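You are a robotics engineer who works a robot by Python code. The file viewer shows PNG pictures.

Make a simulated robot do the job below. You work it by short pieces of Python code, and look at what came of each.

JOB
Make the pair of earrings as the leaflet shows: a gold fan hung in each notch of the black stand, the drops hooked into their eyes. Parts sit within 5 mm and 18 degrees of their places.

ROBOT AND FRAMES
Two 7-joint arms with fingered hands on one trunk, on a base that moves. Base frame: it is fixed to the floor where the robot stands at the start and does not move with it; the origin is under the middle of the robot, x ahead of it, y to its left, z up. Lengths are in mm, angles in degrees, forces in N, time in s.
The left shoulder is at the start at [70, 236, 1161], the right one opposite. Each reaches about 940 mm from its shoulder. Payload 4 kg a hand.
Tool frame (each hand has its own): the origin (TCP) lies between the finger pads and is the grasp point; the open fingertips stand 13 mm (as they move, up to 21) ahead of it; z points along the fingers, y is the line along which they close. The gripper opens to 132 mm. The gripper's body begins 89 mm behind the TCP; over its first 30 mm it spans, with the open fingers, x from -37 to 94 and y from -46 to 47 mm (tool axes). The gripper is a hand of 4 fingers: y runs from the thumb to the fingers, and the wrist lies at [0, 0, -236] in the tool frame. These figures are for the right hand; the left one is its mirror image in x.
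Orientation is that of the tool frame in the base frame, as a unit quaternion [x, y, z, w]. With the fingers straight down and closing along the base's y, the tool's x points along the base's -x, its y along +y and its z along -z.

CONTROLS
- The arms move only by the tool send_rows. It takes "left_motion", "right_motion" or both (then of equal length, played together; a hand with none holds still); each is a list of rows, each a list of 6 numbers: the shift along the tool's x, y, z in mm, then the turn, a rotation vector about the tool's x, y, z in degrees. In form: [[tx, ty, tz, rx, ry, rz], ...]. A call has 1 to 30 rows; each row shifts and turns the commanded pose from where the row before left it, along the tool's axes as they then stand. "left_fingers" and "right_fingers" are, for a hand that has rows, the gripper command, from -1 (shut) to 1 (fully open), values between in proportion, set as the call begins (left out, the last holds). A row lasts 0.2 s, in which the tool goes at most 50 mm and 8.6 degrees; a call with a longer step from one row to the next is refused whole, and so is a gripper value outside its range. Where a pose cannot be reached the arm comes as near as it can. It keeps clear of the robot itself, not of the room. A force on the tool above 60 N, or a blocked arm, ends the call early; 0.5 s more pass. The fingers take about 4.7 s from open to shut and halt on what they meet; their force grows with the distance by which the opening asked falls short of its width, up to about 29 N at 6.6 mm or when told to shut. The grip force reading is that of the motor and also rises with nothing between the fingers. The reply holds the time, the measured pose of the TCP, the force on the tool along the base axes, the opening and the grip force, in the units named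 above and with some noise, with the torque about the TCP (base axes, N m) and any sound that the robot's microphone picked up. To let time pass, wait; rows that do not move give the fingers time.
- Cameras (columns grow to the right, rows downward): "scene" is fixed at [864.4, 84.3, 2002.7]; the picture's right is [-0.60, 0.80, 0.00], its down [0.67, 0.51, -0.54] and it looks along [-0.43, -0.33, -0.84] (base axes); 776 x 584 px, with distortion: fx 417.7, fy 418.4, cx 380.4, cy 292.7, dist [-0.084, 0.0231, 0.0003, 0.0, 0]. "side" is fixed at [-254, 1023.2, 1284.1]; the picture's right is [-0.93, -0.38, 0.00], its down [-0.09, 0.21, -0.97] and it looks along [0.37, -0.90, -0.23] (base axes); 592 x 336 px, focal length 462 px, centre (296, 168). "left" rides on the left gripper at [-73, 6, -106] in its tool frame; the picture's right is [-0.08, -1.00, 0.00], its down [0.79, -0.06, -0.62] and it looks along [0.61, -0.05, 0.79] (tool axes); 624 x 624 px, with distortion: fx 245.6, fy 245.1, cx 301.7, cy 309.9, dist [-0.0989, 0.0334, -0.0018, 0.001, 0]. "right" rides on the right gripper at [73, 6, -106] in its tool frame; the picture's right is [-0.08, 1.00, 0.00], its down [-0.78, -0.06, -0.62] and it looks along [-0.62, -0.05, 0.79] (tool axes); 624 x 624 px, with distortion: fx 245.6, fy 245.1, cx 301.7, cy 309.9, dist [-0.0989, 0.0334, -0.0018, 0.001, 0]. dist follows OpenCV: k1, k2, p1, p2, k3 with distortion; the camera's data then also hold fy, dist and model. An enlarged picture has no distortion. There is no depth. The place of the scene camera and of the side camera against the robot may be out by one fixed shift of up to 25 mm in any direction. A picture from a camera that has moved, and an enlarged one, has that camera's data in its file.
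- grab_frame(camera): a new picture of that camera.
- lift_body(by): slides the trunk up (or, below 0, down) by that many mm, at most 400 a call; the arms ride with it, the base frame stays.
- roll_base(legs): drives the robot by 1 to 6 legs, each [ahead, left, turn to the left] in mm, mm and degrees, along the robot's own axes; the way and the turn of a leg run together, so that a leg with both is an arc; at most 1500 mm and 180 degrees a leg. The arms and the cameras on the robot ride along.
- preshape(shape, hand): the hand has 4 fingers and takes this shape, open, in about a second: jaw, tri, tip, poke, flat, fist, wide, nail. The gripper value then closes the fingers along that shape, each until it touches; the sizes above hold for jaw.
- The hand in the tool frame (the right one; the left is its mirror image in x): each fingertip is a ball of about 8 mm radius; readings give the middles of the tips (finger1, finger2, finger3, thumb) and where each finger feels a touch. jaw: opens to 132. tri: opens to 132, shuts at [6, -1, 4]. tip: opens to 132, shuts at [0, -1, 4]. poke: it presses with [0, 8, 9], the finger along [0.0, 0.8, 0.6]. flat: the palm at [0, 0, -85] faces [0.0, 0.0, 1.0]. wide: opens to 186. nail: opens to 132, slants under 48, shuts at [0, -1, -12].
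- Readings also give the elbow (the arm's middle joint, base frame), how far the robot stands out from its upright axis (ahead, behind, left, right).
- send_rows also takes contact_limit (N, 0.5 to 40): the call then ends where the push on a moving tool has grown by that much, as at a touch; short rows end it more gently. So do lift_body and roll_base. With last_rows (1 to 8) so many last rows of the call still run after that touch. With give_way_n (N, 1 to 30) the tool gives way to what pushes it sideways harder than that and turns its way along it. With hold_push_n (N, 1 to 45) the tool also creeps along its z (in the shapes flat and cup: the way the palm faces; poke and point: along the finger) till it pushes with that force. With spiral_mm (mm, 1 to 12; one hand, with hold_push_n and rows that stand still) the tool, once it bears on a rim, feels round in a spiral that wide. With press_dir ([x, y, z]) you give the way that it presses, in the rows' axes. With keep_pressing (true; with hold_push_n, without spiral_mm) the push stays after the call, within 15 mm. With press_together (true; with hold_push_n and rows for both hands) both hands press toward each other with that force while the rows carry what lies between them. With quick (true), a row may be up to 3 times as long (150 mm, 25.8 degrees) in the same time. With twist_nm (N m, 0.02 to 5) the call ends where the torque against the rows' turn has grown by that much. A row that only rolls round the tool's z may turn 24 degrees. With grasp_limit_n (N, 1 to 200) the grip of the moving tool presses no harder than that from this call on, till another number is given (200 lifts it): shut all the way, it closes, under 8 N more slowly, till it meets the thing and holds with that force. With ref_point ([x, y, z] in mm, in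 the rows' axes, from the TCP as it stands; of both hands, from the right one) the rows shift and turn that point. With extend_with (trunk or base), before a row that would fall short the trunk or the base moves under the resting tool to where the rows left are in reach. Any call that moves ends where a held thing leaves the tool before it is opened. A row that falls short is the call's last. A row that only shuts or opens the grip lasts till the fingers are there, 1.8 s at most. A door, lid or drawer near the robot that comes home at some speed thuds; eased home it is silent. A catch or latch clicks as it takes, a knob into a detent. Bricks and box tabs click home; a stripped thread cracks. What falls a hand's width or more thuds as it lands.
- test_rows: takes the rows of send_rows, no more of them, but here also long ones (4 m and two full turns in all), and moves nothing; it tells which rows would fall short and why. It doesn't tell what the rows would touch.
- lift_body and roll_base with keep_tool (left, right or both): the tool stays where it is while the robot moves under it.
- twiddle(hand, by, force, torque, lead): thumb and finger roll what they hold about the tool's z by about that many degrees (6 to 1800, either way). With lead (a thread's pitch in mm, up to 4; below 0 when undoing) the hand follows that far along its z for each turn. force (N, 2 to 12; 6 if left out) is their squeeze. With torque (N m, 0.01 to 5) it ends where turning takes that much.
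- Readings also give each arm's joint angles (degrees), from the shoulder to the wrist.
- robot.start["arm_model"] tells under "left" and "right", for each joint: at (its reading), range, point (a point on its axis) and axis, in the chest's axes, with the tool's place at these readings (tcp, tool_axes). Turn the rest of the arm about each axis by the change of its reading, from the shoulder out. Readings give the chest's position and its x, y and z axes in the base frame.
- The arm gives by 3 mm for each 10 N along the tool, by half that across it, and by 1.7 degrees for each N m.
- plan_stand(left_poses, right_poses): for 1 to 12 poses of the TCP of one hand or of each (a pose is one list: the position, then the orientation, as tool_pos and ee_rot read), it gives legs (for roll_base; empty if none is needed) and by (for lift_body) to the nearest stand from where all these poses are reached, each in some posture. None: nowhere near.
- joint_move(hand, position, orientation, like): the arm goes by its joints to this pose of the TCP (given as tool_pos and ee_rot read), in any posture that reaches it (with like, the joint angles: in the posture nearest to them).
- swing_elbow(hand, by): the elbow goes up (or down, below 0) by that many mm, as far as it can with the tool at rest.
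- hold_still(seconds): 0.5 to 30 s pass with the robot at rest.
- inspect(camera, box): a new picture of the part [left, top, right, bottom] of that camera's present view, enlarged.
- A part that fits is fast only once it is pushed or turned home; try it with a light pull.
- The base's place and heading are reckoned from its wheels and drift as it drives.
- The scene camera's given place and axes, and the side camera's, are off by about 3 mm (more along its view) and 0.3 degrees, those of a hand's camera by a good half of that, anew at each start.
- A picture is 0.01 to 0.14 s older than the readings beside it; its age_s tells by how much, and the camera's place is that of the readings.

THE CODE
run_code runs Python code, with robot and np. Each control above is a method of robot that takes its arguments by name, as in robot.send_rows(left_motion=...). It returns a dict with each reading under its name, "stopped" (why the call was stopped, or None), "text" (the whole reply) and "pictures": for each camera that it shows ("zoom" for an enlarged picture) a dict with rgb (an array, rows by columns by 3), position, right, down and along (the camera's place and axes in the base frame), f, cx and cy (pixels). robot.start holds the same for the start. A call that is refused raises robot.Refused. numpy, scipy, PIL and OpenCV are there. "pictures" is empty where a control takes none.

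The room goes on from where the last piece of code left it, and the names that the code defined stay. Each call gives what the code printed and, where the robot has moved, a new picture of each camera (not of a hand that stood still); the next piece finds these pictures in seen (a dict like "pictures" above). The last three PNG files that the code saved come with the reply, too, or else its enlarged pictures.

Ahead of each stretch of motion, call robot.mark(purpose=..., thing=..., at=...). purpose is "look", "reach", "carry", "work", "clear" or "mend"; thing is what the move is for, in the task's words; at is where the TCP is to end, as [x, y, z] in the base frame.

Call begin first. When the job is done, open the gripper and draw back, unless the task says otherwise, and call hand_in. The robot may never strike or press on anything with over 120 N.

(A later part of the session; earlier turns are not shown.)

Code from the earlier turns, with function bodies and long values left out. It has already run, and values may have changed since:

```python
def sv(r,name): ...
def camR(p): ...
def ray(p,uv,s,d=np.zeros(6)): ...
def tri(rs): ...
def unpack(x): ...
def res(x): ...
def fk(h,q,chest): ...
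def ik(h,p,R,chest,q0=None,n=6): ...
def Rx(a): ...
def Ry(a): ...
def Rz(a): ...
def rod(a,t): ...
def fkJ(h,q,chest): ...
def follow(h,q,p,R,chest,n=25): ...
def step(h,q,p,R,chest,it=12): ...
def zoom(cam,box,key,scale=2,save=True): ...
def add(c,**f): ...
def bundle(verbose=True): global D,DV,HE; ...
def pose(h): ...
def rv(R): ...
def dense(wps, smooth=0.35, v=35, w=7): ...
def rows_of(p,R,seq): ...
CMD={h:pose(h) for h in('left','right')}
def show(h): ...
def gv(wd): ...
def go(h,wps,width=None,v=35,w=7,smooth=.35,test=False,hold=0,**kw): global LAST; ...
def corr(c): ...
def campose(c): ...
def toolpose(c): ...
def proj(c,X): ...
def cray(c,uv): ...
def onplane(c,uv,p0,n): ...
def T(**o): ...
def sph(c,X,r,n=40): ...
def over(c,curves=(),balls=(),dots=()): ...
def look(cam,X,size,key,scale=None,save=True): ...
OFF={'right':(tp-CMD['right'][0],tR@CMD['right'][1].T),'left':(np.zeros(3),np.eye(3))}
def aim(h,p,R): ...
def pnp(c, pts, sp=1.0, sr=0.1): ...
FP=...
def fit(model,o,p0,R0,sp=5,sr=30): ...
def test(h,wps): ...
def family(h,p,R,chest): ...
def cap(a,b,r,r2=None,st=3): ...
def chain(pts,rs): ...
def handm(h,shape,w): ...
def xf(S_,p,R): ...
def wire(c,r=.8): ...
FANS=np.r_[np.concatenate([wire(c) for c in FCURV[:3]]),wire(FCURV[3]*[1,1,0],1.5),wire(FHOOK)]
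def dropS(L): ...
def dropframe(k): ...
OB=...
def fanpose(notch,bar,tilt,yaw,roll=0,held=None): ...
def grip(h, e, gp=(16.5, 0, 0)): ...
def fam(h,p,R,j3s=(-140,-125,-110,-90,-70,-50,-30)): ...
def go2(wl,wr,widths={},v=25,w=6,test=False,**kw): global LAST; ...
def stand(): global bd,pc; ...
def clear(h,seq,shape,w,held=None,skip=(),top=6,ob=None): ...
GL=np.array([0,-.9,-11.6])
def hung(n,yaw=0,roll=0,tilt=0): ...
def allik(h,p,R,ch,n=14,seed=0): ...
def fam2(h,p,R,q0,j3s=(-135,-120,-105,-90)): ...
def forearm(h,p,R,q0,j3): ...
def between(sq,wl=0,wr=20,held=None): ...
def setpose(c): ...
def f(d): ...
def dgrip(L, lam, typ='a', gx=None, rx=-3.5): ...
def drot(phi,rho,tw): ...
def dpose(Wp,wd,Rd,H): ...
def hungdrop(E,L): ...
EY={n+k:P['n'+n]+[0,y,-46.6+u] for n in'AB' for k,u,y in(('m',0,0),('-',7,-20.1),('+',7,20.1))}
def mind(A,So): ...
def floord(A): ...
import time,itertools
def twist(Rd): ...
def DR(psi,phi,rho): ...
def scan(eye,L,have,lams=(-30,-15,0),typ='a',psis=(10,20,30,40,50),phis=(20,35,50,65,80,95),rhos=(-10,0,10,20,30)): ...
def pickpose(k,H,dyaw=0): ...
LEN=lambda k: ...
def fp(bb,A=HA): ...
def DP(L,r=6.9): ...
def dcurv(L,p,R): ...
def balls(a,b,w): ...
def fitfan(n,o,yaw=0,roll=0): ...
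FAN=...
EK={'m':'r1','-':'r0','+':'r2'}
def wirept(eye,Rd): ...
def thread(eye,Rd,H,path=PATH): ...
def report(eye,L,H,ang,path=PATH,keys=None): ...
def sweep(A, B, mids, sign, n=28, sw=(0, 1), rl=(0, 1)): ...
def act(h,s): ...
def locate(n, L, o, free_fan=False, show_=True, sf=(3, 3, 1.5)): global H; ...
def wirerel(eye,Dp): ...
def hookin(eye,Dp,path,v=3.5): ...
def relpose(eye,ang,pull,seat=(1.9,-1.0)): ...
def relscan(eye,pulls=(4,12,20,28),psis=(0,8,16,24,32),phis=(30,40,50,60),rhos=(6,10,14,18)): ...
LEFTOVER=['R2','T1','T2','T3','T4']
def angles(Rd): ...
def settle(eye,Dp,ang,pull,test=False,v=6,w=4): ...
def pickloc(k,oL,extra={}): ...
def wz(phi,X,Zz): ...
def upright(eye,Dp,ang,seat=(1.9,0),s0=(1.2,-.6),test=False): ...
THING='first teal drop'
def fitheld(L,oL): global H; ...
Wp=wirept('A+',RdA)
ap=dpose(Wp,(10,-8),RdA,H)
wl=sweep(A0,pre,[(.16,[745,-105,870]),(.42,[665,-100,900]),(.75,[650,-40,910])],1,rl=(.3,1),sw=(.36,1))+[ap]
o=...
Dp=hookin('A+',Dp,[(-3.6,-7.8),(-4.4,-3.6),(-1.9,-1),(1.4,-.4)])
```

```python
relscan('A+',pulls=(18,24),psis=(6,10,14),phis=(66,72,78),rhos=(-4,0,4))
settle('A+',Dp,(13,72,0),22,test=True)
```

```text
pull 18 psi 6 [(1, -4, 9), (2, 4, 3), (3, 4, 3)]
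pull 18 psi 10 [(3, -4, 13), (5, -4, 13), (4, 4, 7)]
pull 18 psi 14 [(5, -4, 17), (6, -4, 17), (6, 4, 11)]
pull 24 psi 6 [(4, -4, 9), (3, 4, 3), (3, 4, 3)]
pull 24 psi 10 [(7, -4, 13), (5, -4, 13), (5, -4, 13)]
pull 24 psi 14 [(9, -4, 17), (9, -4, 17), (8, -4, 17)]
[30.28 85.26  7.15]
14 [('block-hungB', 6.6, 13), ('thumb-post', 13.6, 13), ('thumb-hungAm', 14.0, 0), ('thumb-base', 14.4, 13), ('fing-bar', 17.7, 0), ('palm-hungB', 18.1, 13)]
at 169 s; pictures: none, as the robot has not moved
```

```python
settle('A+',Dp,(14,70,0),22)
Wq=Wp+[-17,0,4]
look('left',Wq+[-2,0,10],80,'l4',1.5); look('right',Wq+[0,0,4],90,'r12',1.5); look('scene',Wq+[0,-10,0],70,'s6',1.5);
```

```text
[30.28 85.26  7.15]
14 [('block-hungB', 7.7, 13), ('thumb-post', 12.4, 13), ('thumb-hungAm', 14.0, 0), ('thumb-base', 14.2, 13), ('fing-bar', 17.7, 0), ('thumb-hungBm', 19.5, 13)]
t 171.0 stop None pos [681.1   1.9 907.8] err [ 0.51 -0.34  0.11] [-0.08  0.34  0.31] F [-0.2, -0.8, -0.8] w 6.4 gf 3.1 
 tips [[-22.9, 90.8, -3.5], [0.0, 10.0, -11.5], [23.3, 91.3, -2.9], [0.1, -14.2, -11.9]] q [75.4, 58.7, -121.6, 107.9, 31.1, 31.5, 48.0] elbow [440.6, 462.1, 1093.4] chest [182.8, -60.2, 1162.3]
 > left_touch: [-, [1.7, 4.2, -4.8], -, [1.7, -7.3, -6.0]]
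 > left joints allow a turn about the tool's z of: [220.0, -130.0]
at 171 s; pictures: scene, left, side, l4.png, r12.png, s6.png
```

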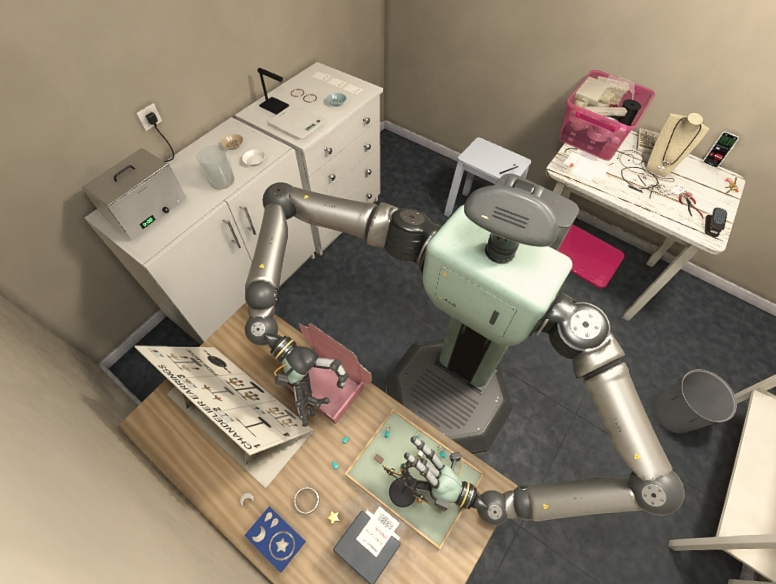

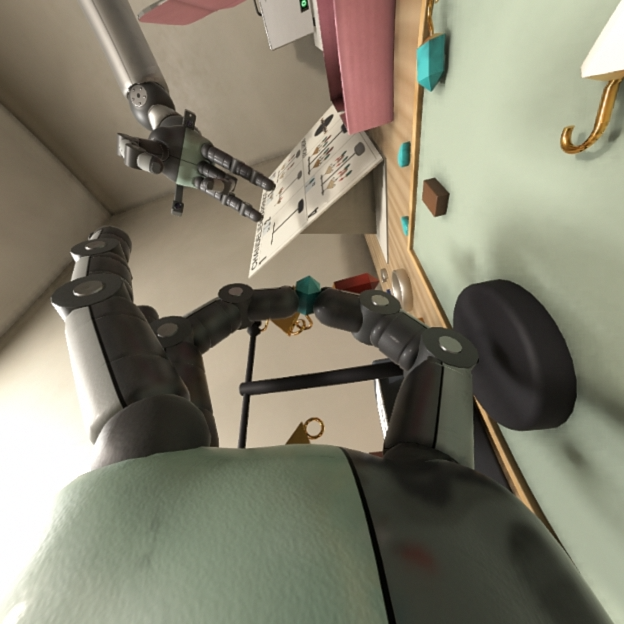

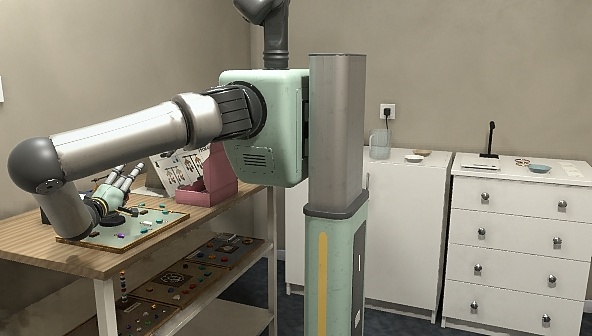

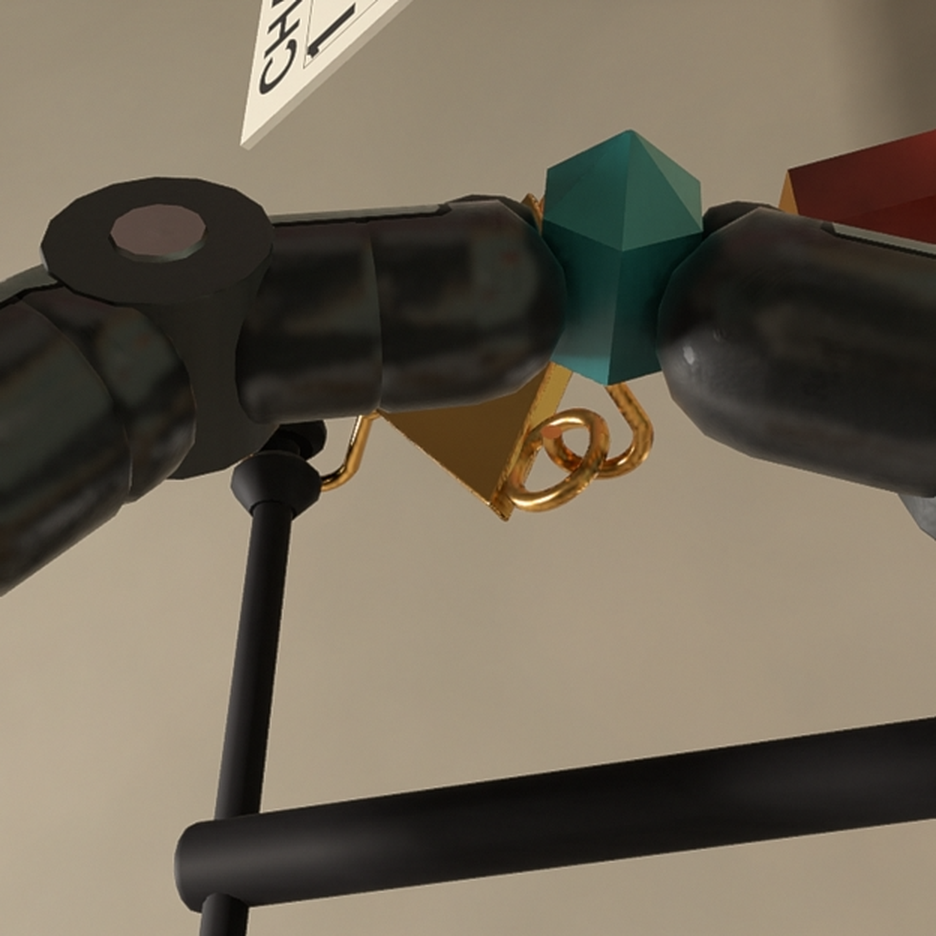

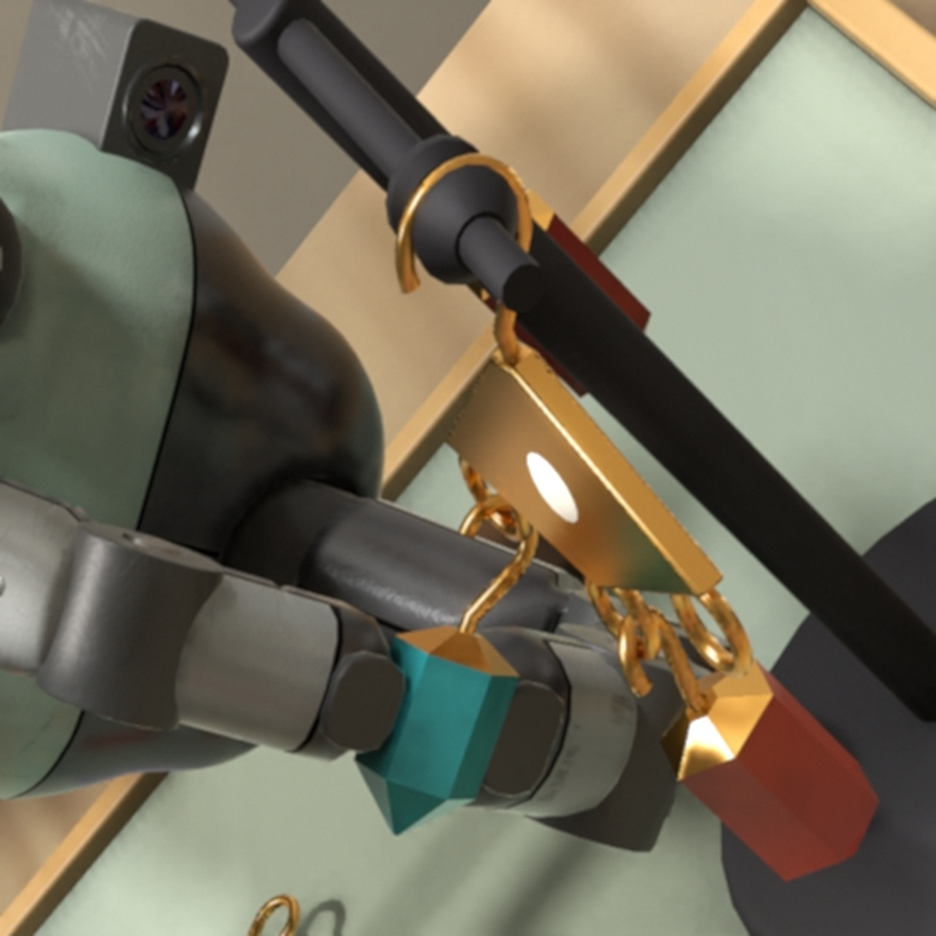

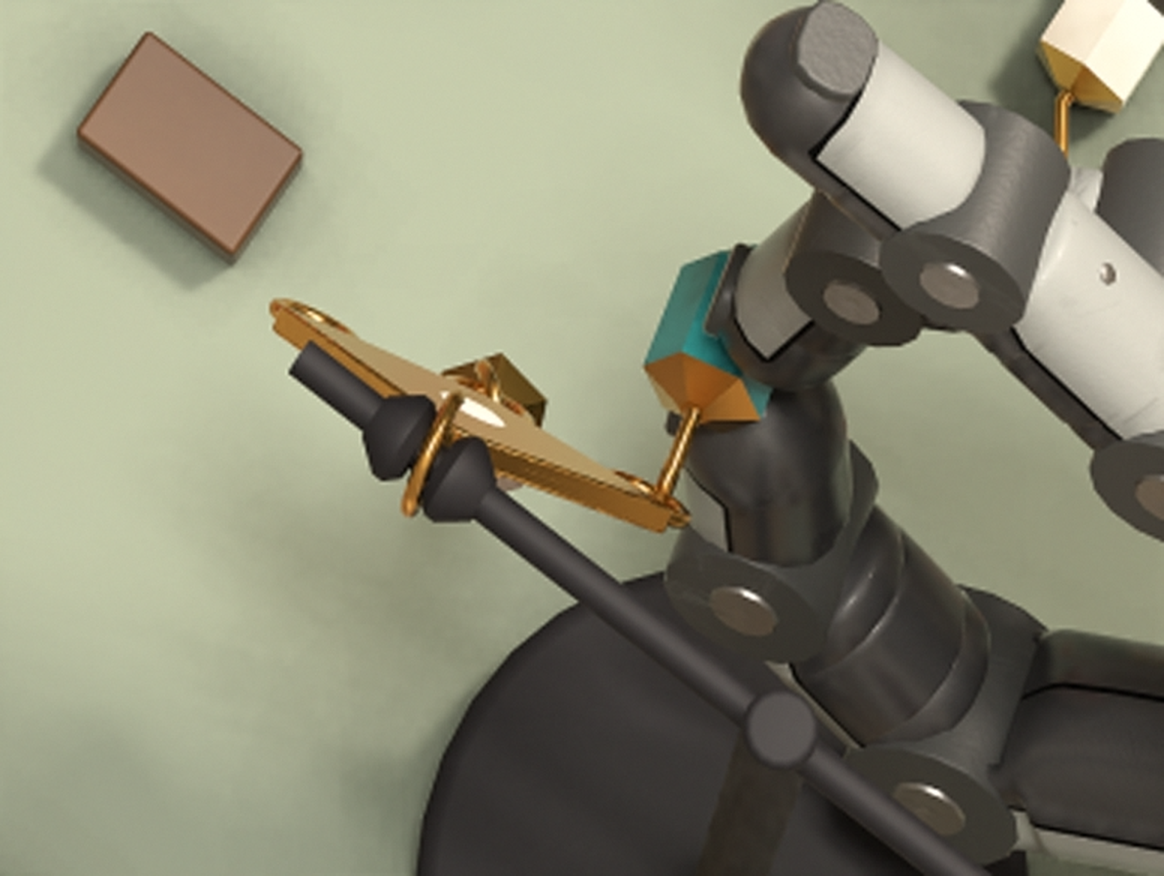

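```python
robot.mark(purpose='clear',thing=THING,at=[float(x) for x in (CMD['left'][0]+[-30,0,0]).round()])
go('left',[],width=20,hold=4,grasp_limit_n=3)
look('left',Wp+[-8,0,0],80,'l4',1.5); look('right',Wp+[-10,0,0],90,'r12',1.5); look('scene',Wq+[0,-10,0],70,'s6',1.5);
```

```text
t 172.9 stop None pos [681.3   2.1 907.7] err [ 0.71 -0.14  0.01] [0.07 0.28 0.42] F [0.0, -0.4, -0.3] w 19.9 gf 0.1 
 tips [[-22.9, 102.1, -12.3], [0.7, 18.2, -10.8], [22.8, 102.6, -11.7], [0.2, -20.0, -12.7]] q [75.4, 58.8, -121.7, 108.0, 31.1, 31.5, 48.0] elbow [442.9, 457.4, 1096.2] chest [182.8, -60.2, 1162.3]
 > left_mean force: [-0.14, 0.02, 0.05]
 > right_mean force: [0.0, 0.0, -0.17]
 > left joints allow a turn about the tool's z of: [220.0, -130.0]
at 174 s; pictures: scene, left, side, l4.png, r12.png, s6.png
```

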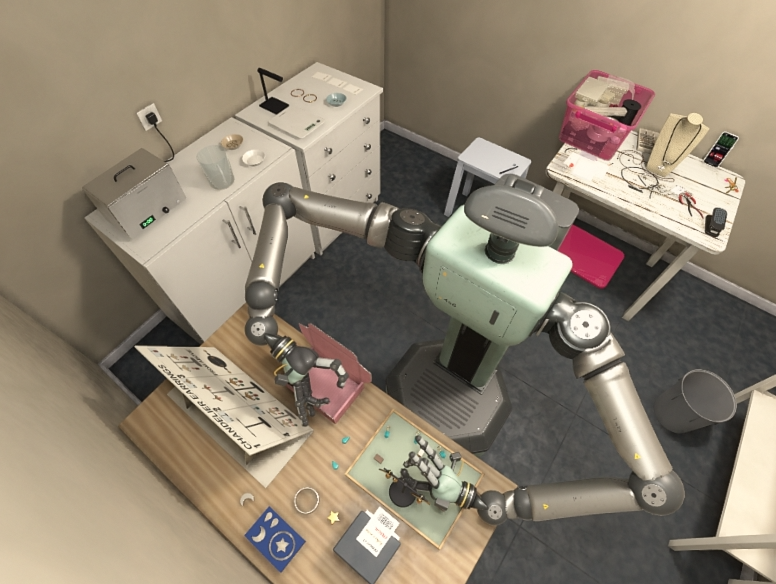

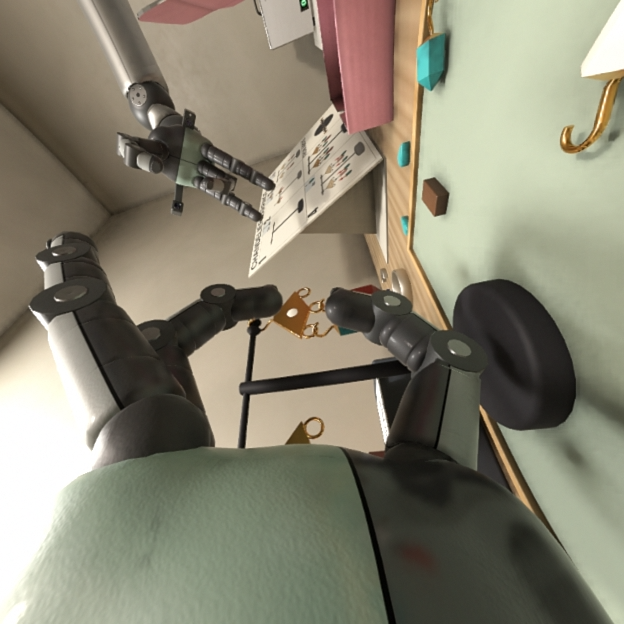

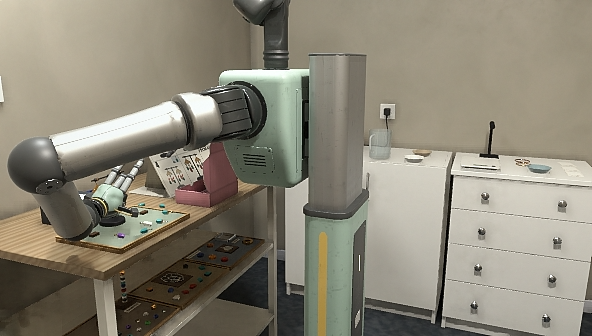

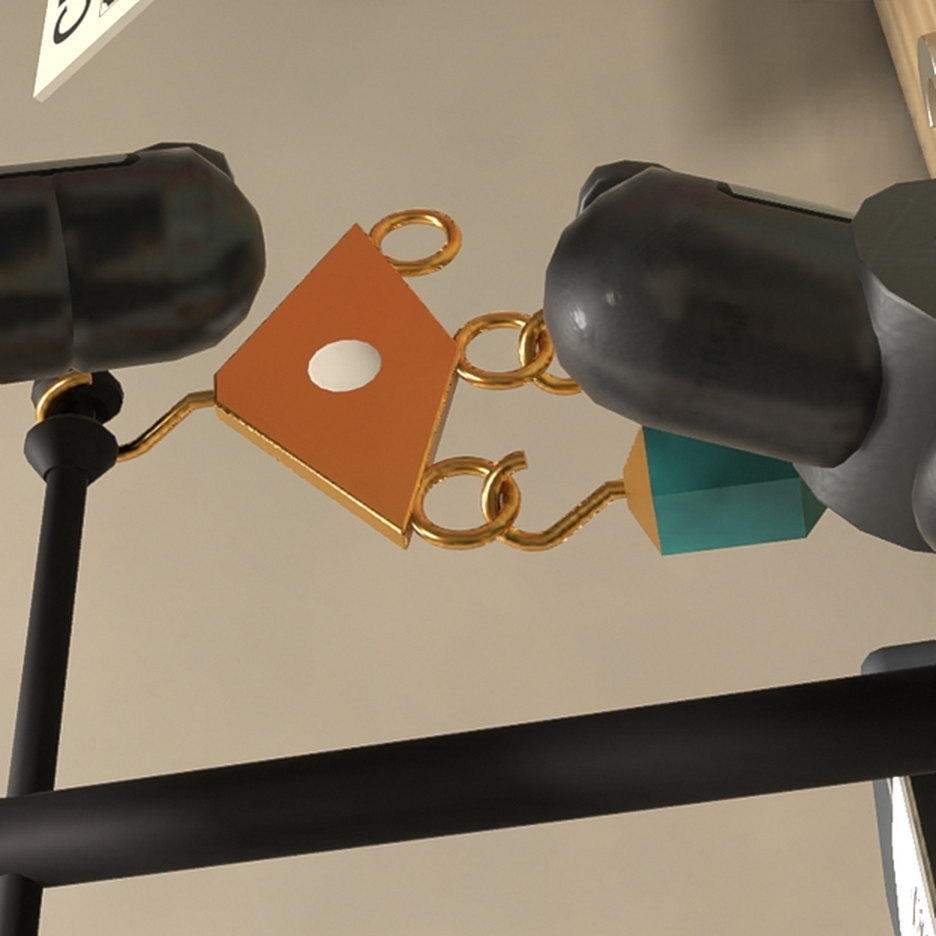

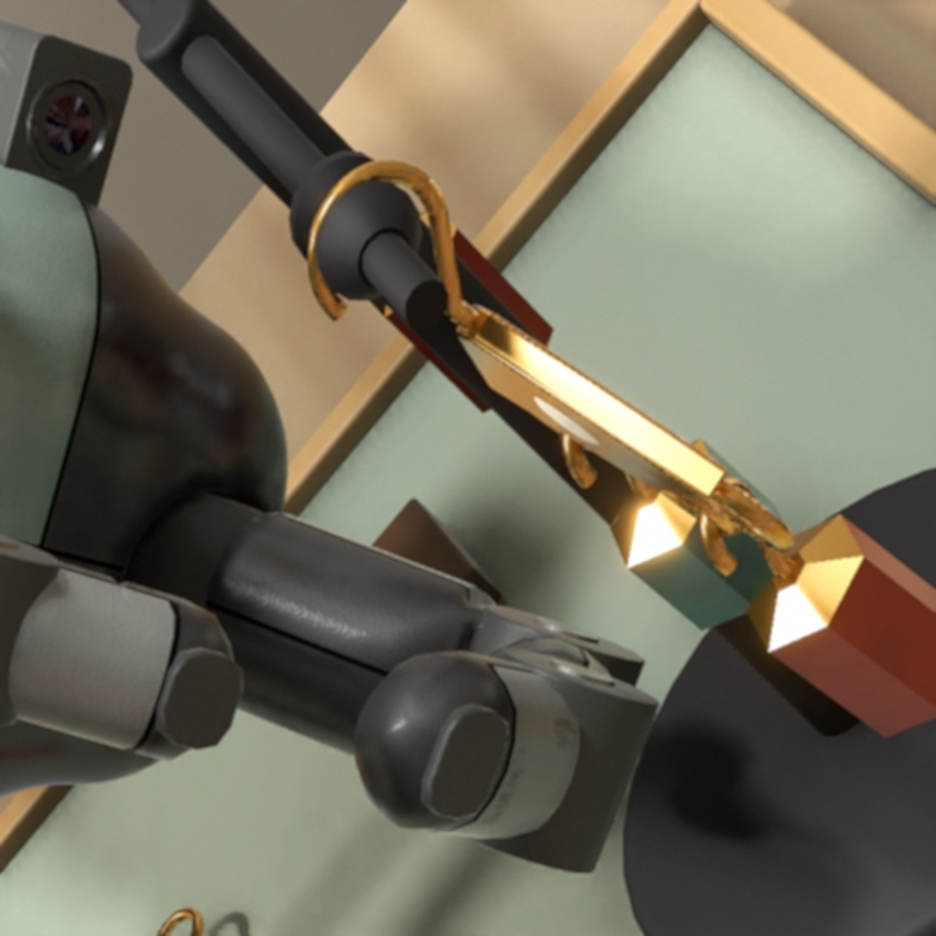

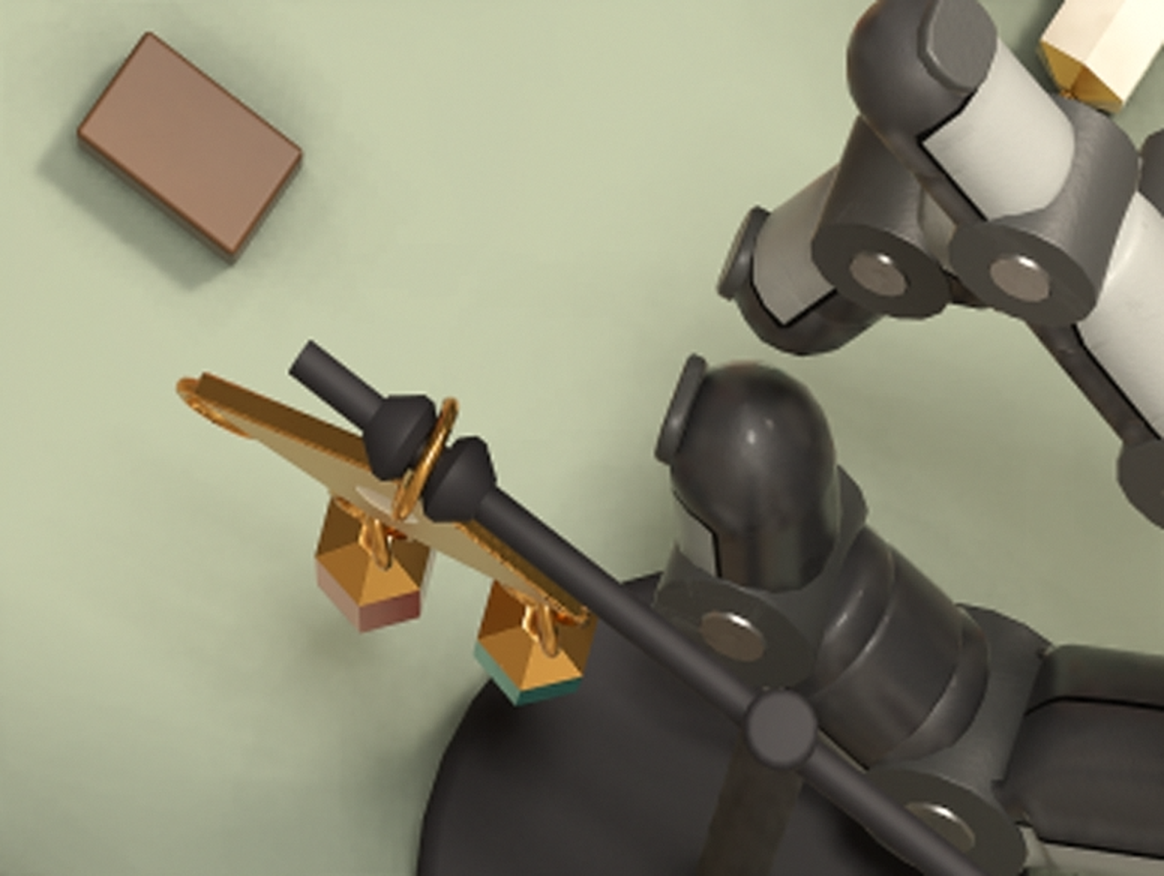

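```python
time.sleep(1.5)
look('scene',[715,37,900],130,'s6',2)
FAN['A']=hung('nA',9,-7); print(FAN['A'][0]); OB['hungA']=xf(FANS,*FAN['A'])
def rehang(n,keys):
    for k in keys: OB['hung'+n+k]=hungdrop(FAN[n][0]+FAN[n][1]@FP[EK[k]],29 if k=='m' else 22)
if FAN['A'][0][1]>-8: FAN['A']=hung('nA',9,7); OB['hungA']=xf(FANS,*FAN['A'])
rehang('A','m+')
OB['rim'][:,2]+=1.2
H1=dgrip(22,0,gx=-10,rx=-5.5); pp=pickpose('T3',H1); pp=(pp[0]+[0,0,1.5],pp[1]); gw=pp[0]+pp[1]@GL; hv=(pp[0]+[0,0,21],pp[1])
A0=act('left',CMD['left']); OFF['left']=(np.array([0,0,2.]),Rz(.3))
wl=sweep(A0,hv,[(.22,[640,5,925]),(.7,[585,55,905])],1,rl=(.1,.95),sw=(.05,.9))
sq=go('left',[aim('left',*w) for w in wl],v=24,w=8.4,test=True); clear('left',[act('left',s) for s in dense([CMD['left']]+sq,v=8)],'nail',20,top=10)
clear('left',[pp],'nail',20,skip=('T3',))
```

```text
[714.2   -2.23 907.57]
swing 96 roll 109
20 every row is in reach
left fingertips at the last pose, as now bent (base frame): [[497.0, 138.0, 854.0], [558.0, 77.0, 845.0], [473.0, 98.0, 854.0], [591.0, 58.0, 842.0]]
29 [('block-hungB', 9.2, 0), ('thumb-post', 13.4, 0), ('thumb-hungA+', 13.6, 0), ('thumb-base', 14.5, 0), ('thumb-T3', 14.7, 28), ('fing-T3', 17.9, 28), ('fing-rim', 20.2, 28), ('thumb-hungBm', 20.5, 0), ('palm-hungB', 21.4, 0), ('thumb-floor', 21.4, 28)]
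1 [('fing-rim', -0.1, 0), ('thumb-floor', 0.4, 0), ('fing-floor', 3.6, 0), ('thumb-W', 13.2, 0), ('splay-floor', 15.9, 0), ('thumb-rim', 25.6, 0)]
at 176 s; pictures: scene, side, s6.png
```

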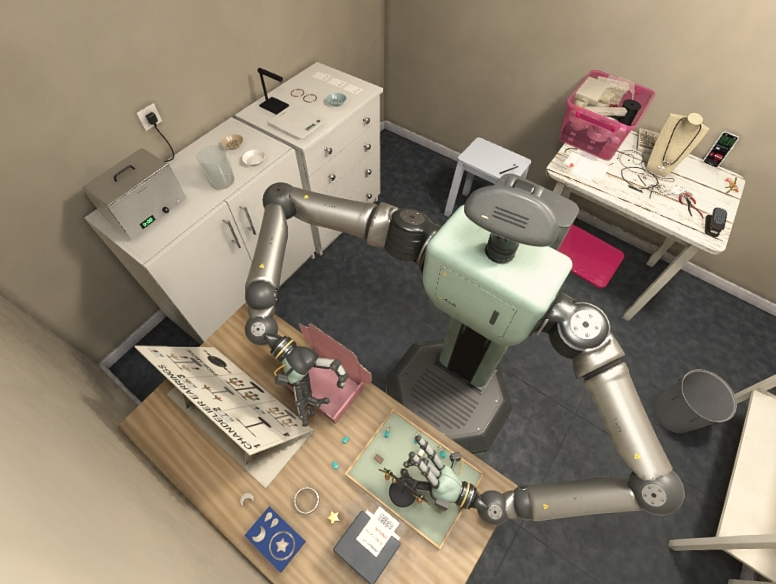

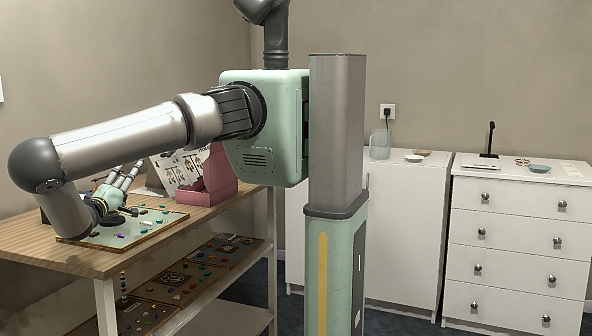

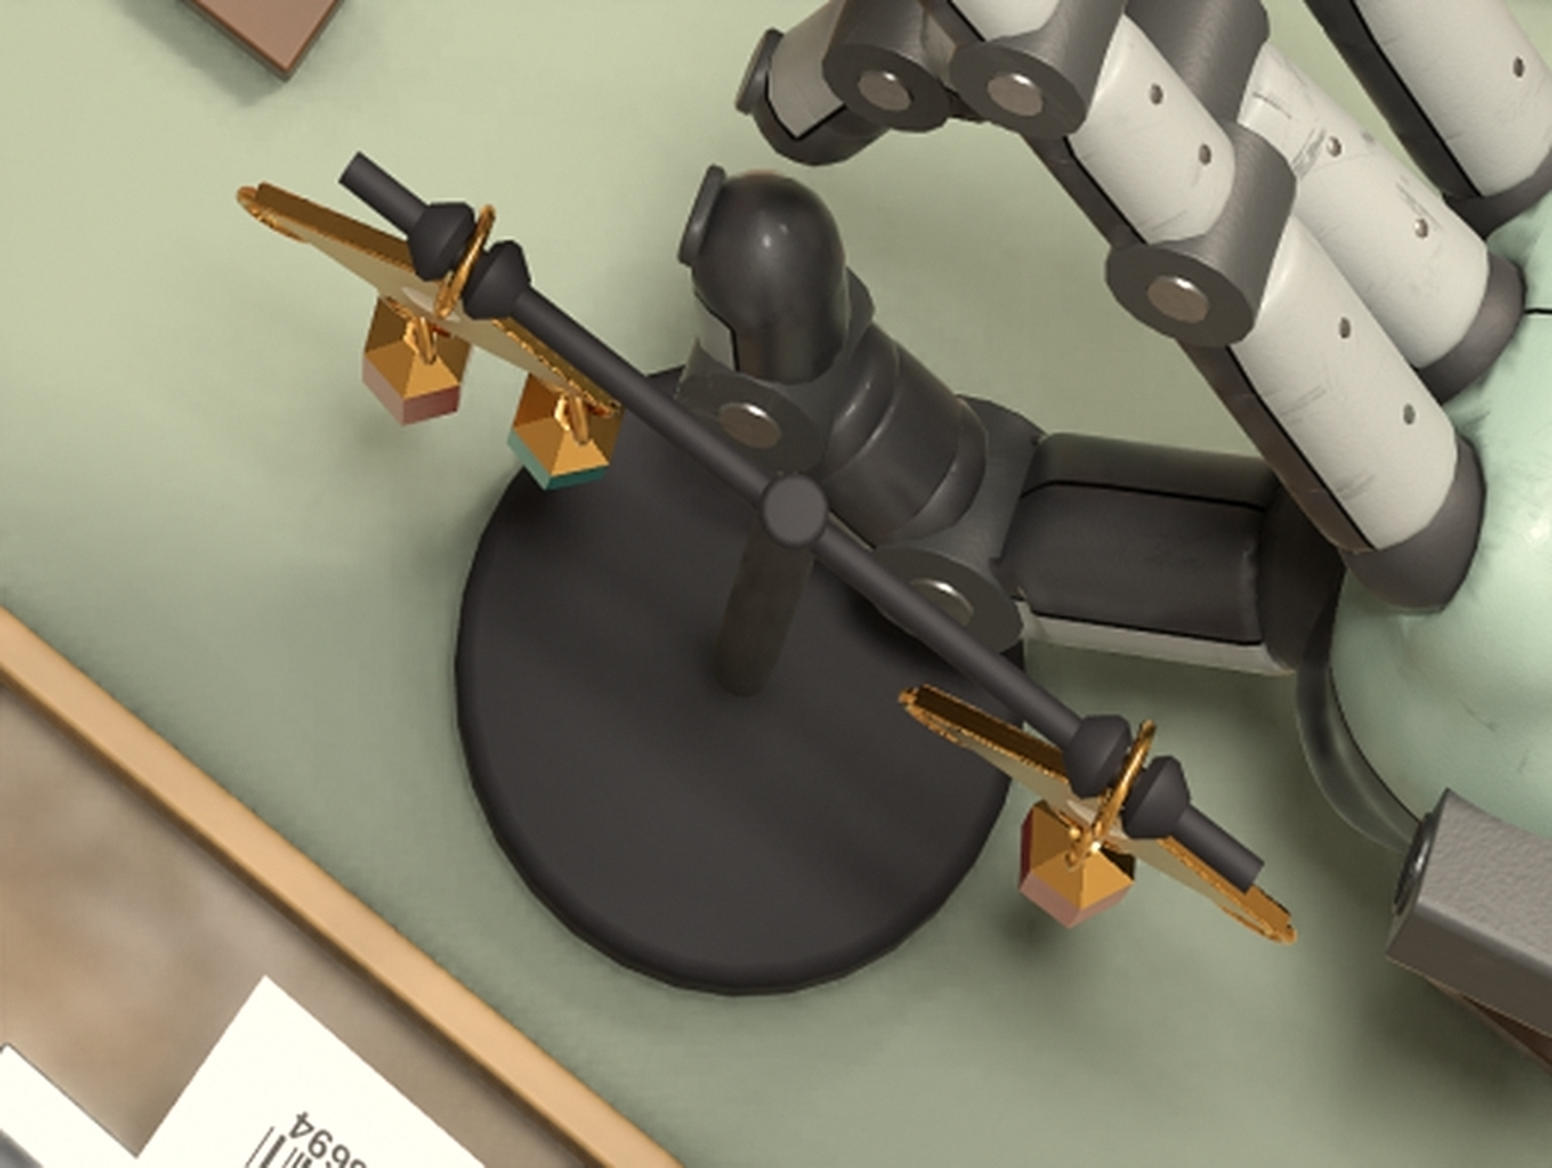

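```python
print([ (np.round(w[0],1)) for w in wl]); print(pp[0], gw, hv if 'hv' in globals() else None)
print(H1); print(LEFTOVER, list(OB.keys())); print(FAN); print(EY)
print(go('left',[aim('left',*w) for w in wl],v=24,w=8.4,test=True))
```

```text
[array([672.7,   2.2, 912.6]), array([665.7,   2.5, 916.3]), array([658.9,   2.9, 919.6]), array([652.4,   3.5, 922.3]), array([646.4,   4.1, 924.2]), array([640.8,   4.9, 925. ]), array([635.7,   6. , 924.9]), array([630.6,   8.1, 924.6]), array([625.6,  11. , 924. ]), array([620.7,  14.6, 923.1]), array([616. ,  18.8, 922.1]), array([611.4,  23.3, 920.8]), array([607. ,  28.1, 919.3]), array([602.8,  32.9, 917.6]), array([598.9,  37.7, 915.7]), array([595.3,  42.3, 913.7]), array([592. ,  46.6, 911.5]), array([589. ,  50.4, 909.1]), array([586.4,  53.5, 906.6]), array([584.1,  55.9, 903.8]), array([582. ,  58.1, 899.3]), array([580. ,  60.2, 893.2]), array([578.2,  62.1, 885.5]), array([576.5,  63.9, 876.7]), array([575. ,  65.5, 866.9]), array([573.7,  67. , 856.4]), array([572.7,  68.2, 845.5]), array([571.9,  69.3, 834.4])]
[571.92  69.28 813.42] [573.67  68.29 824.88] (array([571.92,  69.28, 834.42]), array([[-0.49, -0.87, -0.08],
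       [-0.87,  0.49,  0.05],
       [ 0.  ,  0.1 , -1.  ]]))
(array([10.  , -1.23, -8.22]), array([[ 1. ,  0. ,  0. ],
       [ 0. , -1. ,  0.1],
       [ 0. , -0.1, -1. ]]))
['T1', 'T2', 'T3'] ['bar', 'post', 'base', 'box', 'pink', 'T1', 'T2', 'T3', 'W', 'P', 'blkA', 'leaf', 'hungB', 'hungA', 'blkB', 'rim', 'RH', 'hungAm', 'hungBm', 'hungA+']
{'A': (array([716.06, -13.93, 907.57]), array([[-0.02, -0.16, -0.99],
       [ 0.12,  0.98, -0.16],
       [ 0.99, -0.12,  0.  ]])), 'B': (array([714.15,  81.63, 907.24]), array([[ 0.  , -0.12, -0.99],
       [ 0.01,  0.99, -0.12],
       [ 1.  , -0.01,  0.  ]]))}
{'Am': array([715.13,  -8.08, 907.21]), 'A-': array([715.13, -28.18, 914.21]), 'A+': array([715.13,  12.02, 914.21]), 'Bm': array([714.24,  82.14, 907.25]), 'B-': array([714.24,  62.04, 914.25]), 'B+': array([714.24, 102.24, 914.25])}
20 every row is in reach
left fingertips at the last pose, as now bent (base frame): [[497.0, 138.0, 854.0], [558.0, 77.0, 845.0], [473.0, 98.0, 854.0], [591.0, 58.0, 842.0]]
[(array([669.72,   2.29, 912.16]), array([[ 0.91, -0.34,  0.24],
       [ 0.23, -0.06, -0.97],
       [ 0.34,  0.94,  0.02]])), (array([656.23,   3.13, 918.73]), array([[ 0.91, -0.36,  0.22],
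       [ 0.17, -0.18, -0.97],
       [ 0.39,  0.92, -0.1 ]])), (array([647.83,   3.98, 921.72]), array([[ 0.87, -0.43,  0.22],
       [ 0.1 , -0.27, -0.96],
       [ 0.47,  0.86, -0.19]])), (array([640.29,   5.02, 922.94]), array([[ 0.84, -0.51,  0.2 ],
       [ 0.01, -0.35, -0.94],
       [ 0.55,  0.79, -0.29]])), (array([633.35,   6.98, 922.75]), array([[ 0.79, -0.58,  0.19],
       [-0.09, -0.41, -0.91],
       [ 0.61,  0.7 , -0.37]])), (array([626.56,  10.49, 922.07]), array([[ 0.73, -0.66,  0.18],
       [-0.2 , -0.45, -0.87],
       [ 0.65,  0.6 , -0.46]])), (array([619.96,  15.31, 920.96]), array([[ 0.67, -0.72,  0.16],
       [-0.31, -0.47, -0.82],
       [ 0.67,  0.51, -0.54]])), (array([613.63,  21.08, 919.42]), array([[ 0.6 , -0.78,  0.14],
       [-0.43, -0.47, -0.77],
       [ 0.67,  0.41, -0.62]])), (array([607.62,  27.39, 917.51]), array([[ 0.53, -0.84,  0.12],
       [-0.54, -0.44, -0.71],
       [ 0.65,  0.31, -0.69]])), (array([602.02,  33.91, 915.22]), array([[ 0.44, -0.89,  0.1 ],
       [-0.65, -0.4 , -0.65],
       [ 0.61,  0.22, -0.76]])), (array([596.9 ,  40.29, 912.6 ]), array([[ 0.35, -0.93,  0.08],
       [-0.75, -0.33, -0.57],
       [ 0.56,  0.14, -0.82]])), (array([592.3 ,  46.17, 909.67]), array([[ 0.26, -0.96,  0.06],
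       [-0.83, -0.25, -0.5 ],
       [ 0.49,  0.08, -0.87]])), (array([588.33,  51.16, 906.45]), array([[ 0.16, -0.99,  0.03],
       [-0.9 , -0.16, -0.42],
       [ 0.41,  0.04, -0.91]])), (array([585.02,  54.95, 902.87]), array([[ 0.05, -1.  ,  0.01],
       [-0.94, -0.05, -0.33],
       [ 0.33,  0.01, -0.94]])), (array([582.12,  57.98, 897.4 ]), array([[-0.06, -1.  , -0.01],
       [-0.97,  0.06, -0.24],
       [ 0.24, -0.  , -0.97]])), (array([579.45,  60.75, 888.81]), array([[-0.17, -0.99, -0.04],
       [-0.97,  0.17, -0.15],
       [ 0.15,  0.01, -0.99]])), (array([577.04,  63.28, 877.7 ]), array([[-0.27, -0.96, -0.06],
       [-0.96,  0.28, -0.06],
       [ 0.07,  0.04, -1.  ]])), (array([574.93,  65.56, 864.53]), array([[-0.38, -0.92, -0.08],
       [-0.92,  0.38,  0.03],
       [ 0.  ,  0.09, -1.  ]])), (array([572.73,  68.15, 844.12]), array([[-0.49, -0.87, -0.08],
       [-0.87,  0.49,  0.05],
       [-0.  ,  0.1 , -1.  ]])), (array([571.92,  69.28, 832.42]), array([[-0.5 , -0.86, -0.08],
       [-0.87,  0.49,  0.05],
       [-0.  ,  0.1 , -1.  ]]))]
at 176 s; pictures: scene, side
```

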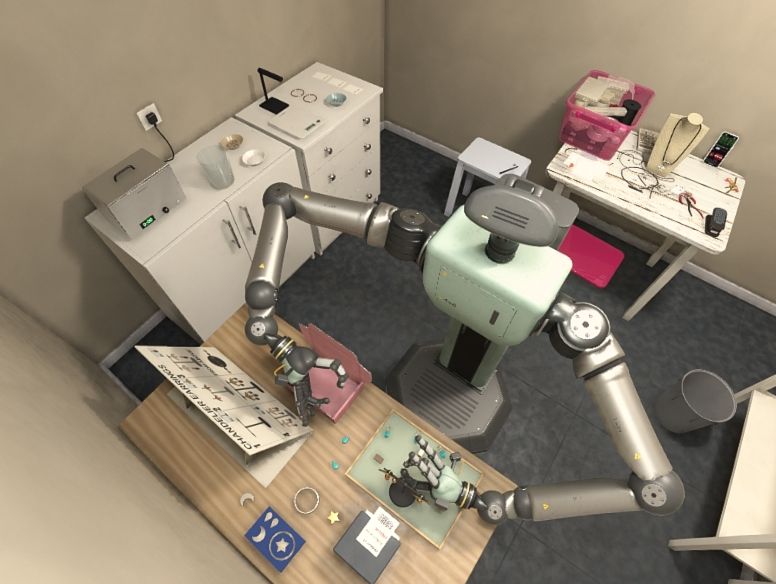

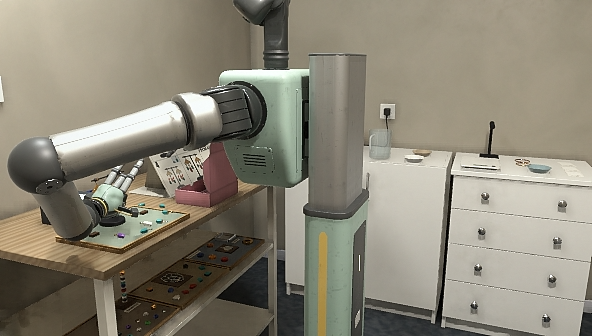

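```python
THING='second teal drop'
robot.mark(purpose='reach',thing=THING,at=[float(x) for x in pp[0]])
r=go('left',[aim('left',*w) for w in wl],v=24,w=8.4)
look('left',gw+np.array([0,0,6]),90,'l4',2)
```

```text
t 180.5 stop None pos [571.4  67.4 833.1] err [-0.52 -1.88  0.68] [0.06 0.26 0.68] F [-0.2, 0.7, -0.2] w 19.9 gf 0.0 
 tips [[-22.9, 102.1, -12.3], [0.7, 18.2, -10.8], [22.8, 102.6, -11.7], [0.2, -20.0, -12.7]] q [118.5, 23.1, -127.5, 125.2, -57.1, 12.8, -23.7] elbow [548.7, 288.8, 1300.7] chest [182.5, -60.2, 1161.8]
 > left joints allow a turn about the tool's z of: [150.0, -200.0]
at 181 s; pictures: scene, left, side, l4.png
```

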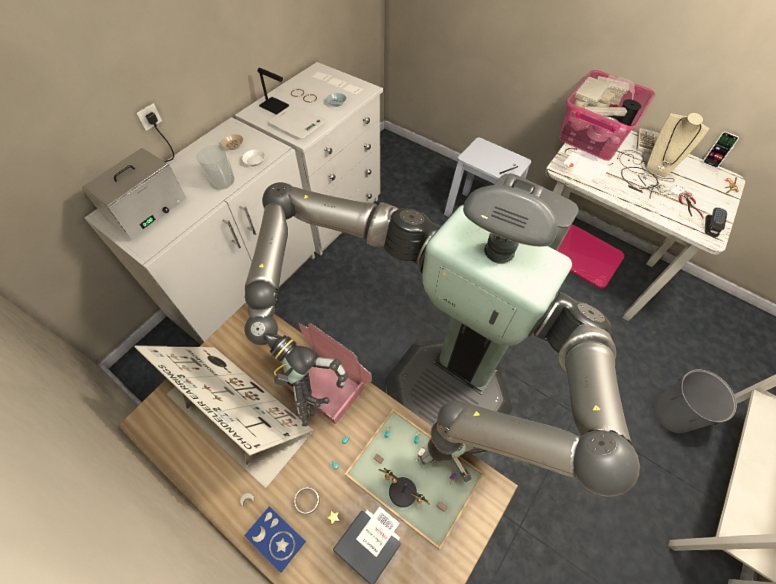

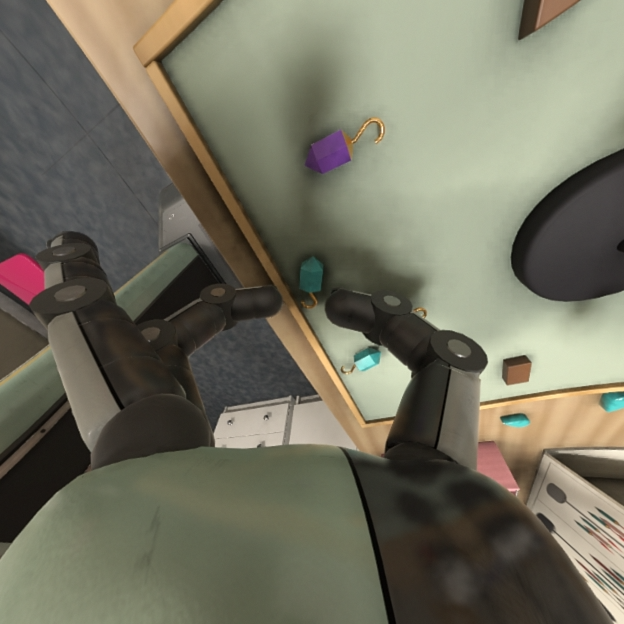

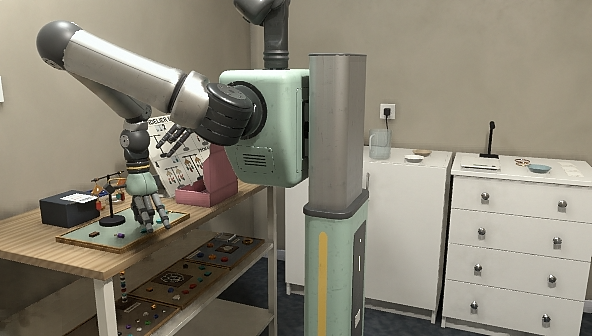

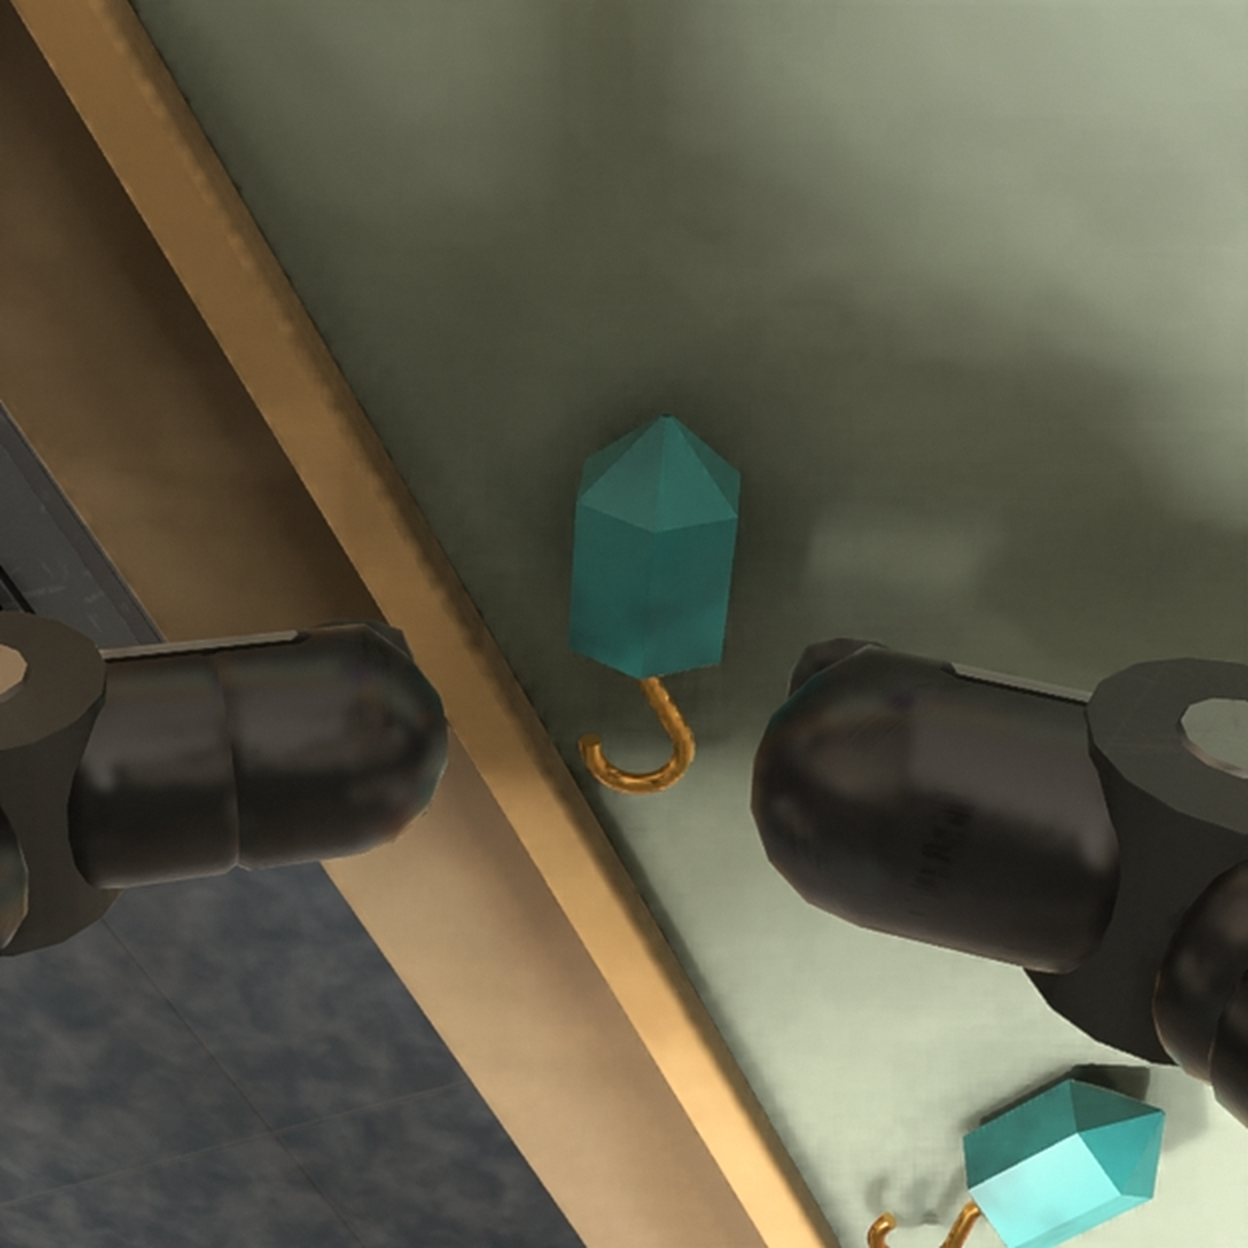

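```python
print({k:np.round(v,1).tolist() for k,v in DP(22).items()})
o=dict(tip=(667,414),end=(590,744),bt=(660,531),brt=(578,501),blt=(738,518),at=(641,678),art=(569,646),alt=(721,662),brb=(585,458),blb=(740,473))
res=pickloc('T3',o)
print(res)
```

```text
{'tip': [-22, 0, 0], 'root': [0, 0, 0], 'end': [9.1, -4.0, 0.0], 'top': [13.2, 0.0, 0.0], 'back': [9.2, 4.0, 0.0], 'neck': [1.5, 0.0, 0.0], 'at': [-3.0, 0.0, 7.0], 'alt': [-3.0, 6.1, 3.5], 'alb': [-3.0, 6.1, -3.5], 'ad': [-3.0, 0.0, -7.0], 'arb': [-3.0, -6.1, -3.5], 'art': [-3.0, -6.1, 3.5], 'bt': [-16.0, 0.0, 7.0], 'blt': [-16.0, 6.1, 3.5], 'blb': [-16.0, 6.1, -3.5], 'bd': [-16.0, 0.0, -7.0], 'brb': [-16.0, -6.1, -3.5], 'brt': [-16.0, -6.1, 3.5]}
pnp [-1.1   0.3   0.24 -0.05 -0.06 -0.33] res mm 0.347114712354771
tool [570.16  68.54 834.56] off [-1.75 -0.74  2.14] [0.06 0.25 0.29]
fit res mm [ 0.1  0.1 -0.1  0.1 -0.3  0.1  0.   0.   0.1 -0.1  0.1  0.  -0.   0.  -0.  -0.1  0.1  0.   0.  -0. ]
[0.18 0.06 0.14] [-1.    0.36  0.86]
None
at 181 s; pictures: none, as the robot has not moved
```

```python
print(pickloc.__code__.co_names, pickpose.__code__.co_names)
pp2=pickpose('T3',H1); print(pp2[0],pp[0],OFF['left'])
print(clear('left',[pp],'nail',20,skip=('T3',)))
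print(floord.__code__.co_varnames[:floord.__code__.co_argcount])
print(OB['rim'] if not hasattr(OB['rim'],'shape') else OB['rim'].shape)
```

```text
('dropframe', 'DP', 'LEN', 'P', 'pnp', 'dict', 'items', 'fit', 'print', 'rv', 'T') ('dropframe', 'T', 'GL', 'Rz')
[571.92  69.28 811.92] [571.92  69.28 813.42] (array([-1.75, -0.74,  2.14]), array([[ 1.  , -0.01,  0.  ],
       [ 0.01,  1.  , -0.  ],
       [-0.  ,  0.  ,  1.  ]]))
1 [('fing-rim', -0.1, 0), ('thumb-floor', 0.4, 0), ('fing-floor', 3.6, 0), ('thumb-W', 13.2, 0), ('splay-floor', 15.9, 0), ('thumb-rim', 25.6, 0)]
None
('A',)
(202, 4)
at 181 s; pictures: none, as the robot has not moved
```

```python
print(clear('left',[pp],'nail',17,skip=('T3',)))
r=go('left',[aim('left',pp[0]+[0,0,12],pp[1]),aim('left',*pp)],width=16.8,v=6)
look('left',gw+np.array([0,0,0]),70,'l4',2)
```

```text
1 [('fing-rim', 0.4, 0), ('thumb-floor', 0.5, 0), ('fing-floor', 3.5, 0), ('thumb-W', 13.9, 0), ('splay-floor', 15.9, 0), ('thumb-rim', 24.4, 0)]
None
t 182.5 stop None pos [574.2  69.1 810.6] err [ 0.53 -0.91 -0.67] [-0.17  0.09  0.26] F [-0.2, 0.1, 0.0] w 16.8 gf 0.0 
 tips [[-22.9, 102.1, -12.3], [-0.3, 15.3, -11.2], [22.8, 102.6, -11.7], [-0.1, -18.5, -12.1]] q [116.3, 22.2, -129.7, 124.0, -55.1, 10.0, -25.0] elbow [553.5, 287.2, 1290.9] chest [182.6, -60.1, 1162.0]
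 > left joints allow a turn about the tool's z of: [150.0, -200.0]
at 183 s; pictures: scene, left, side, l4.png
```

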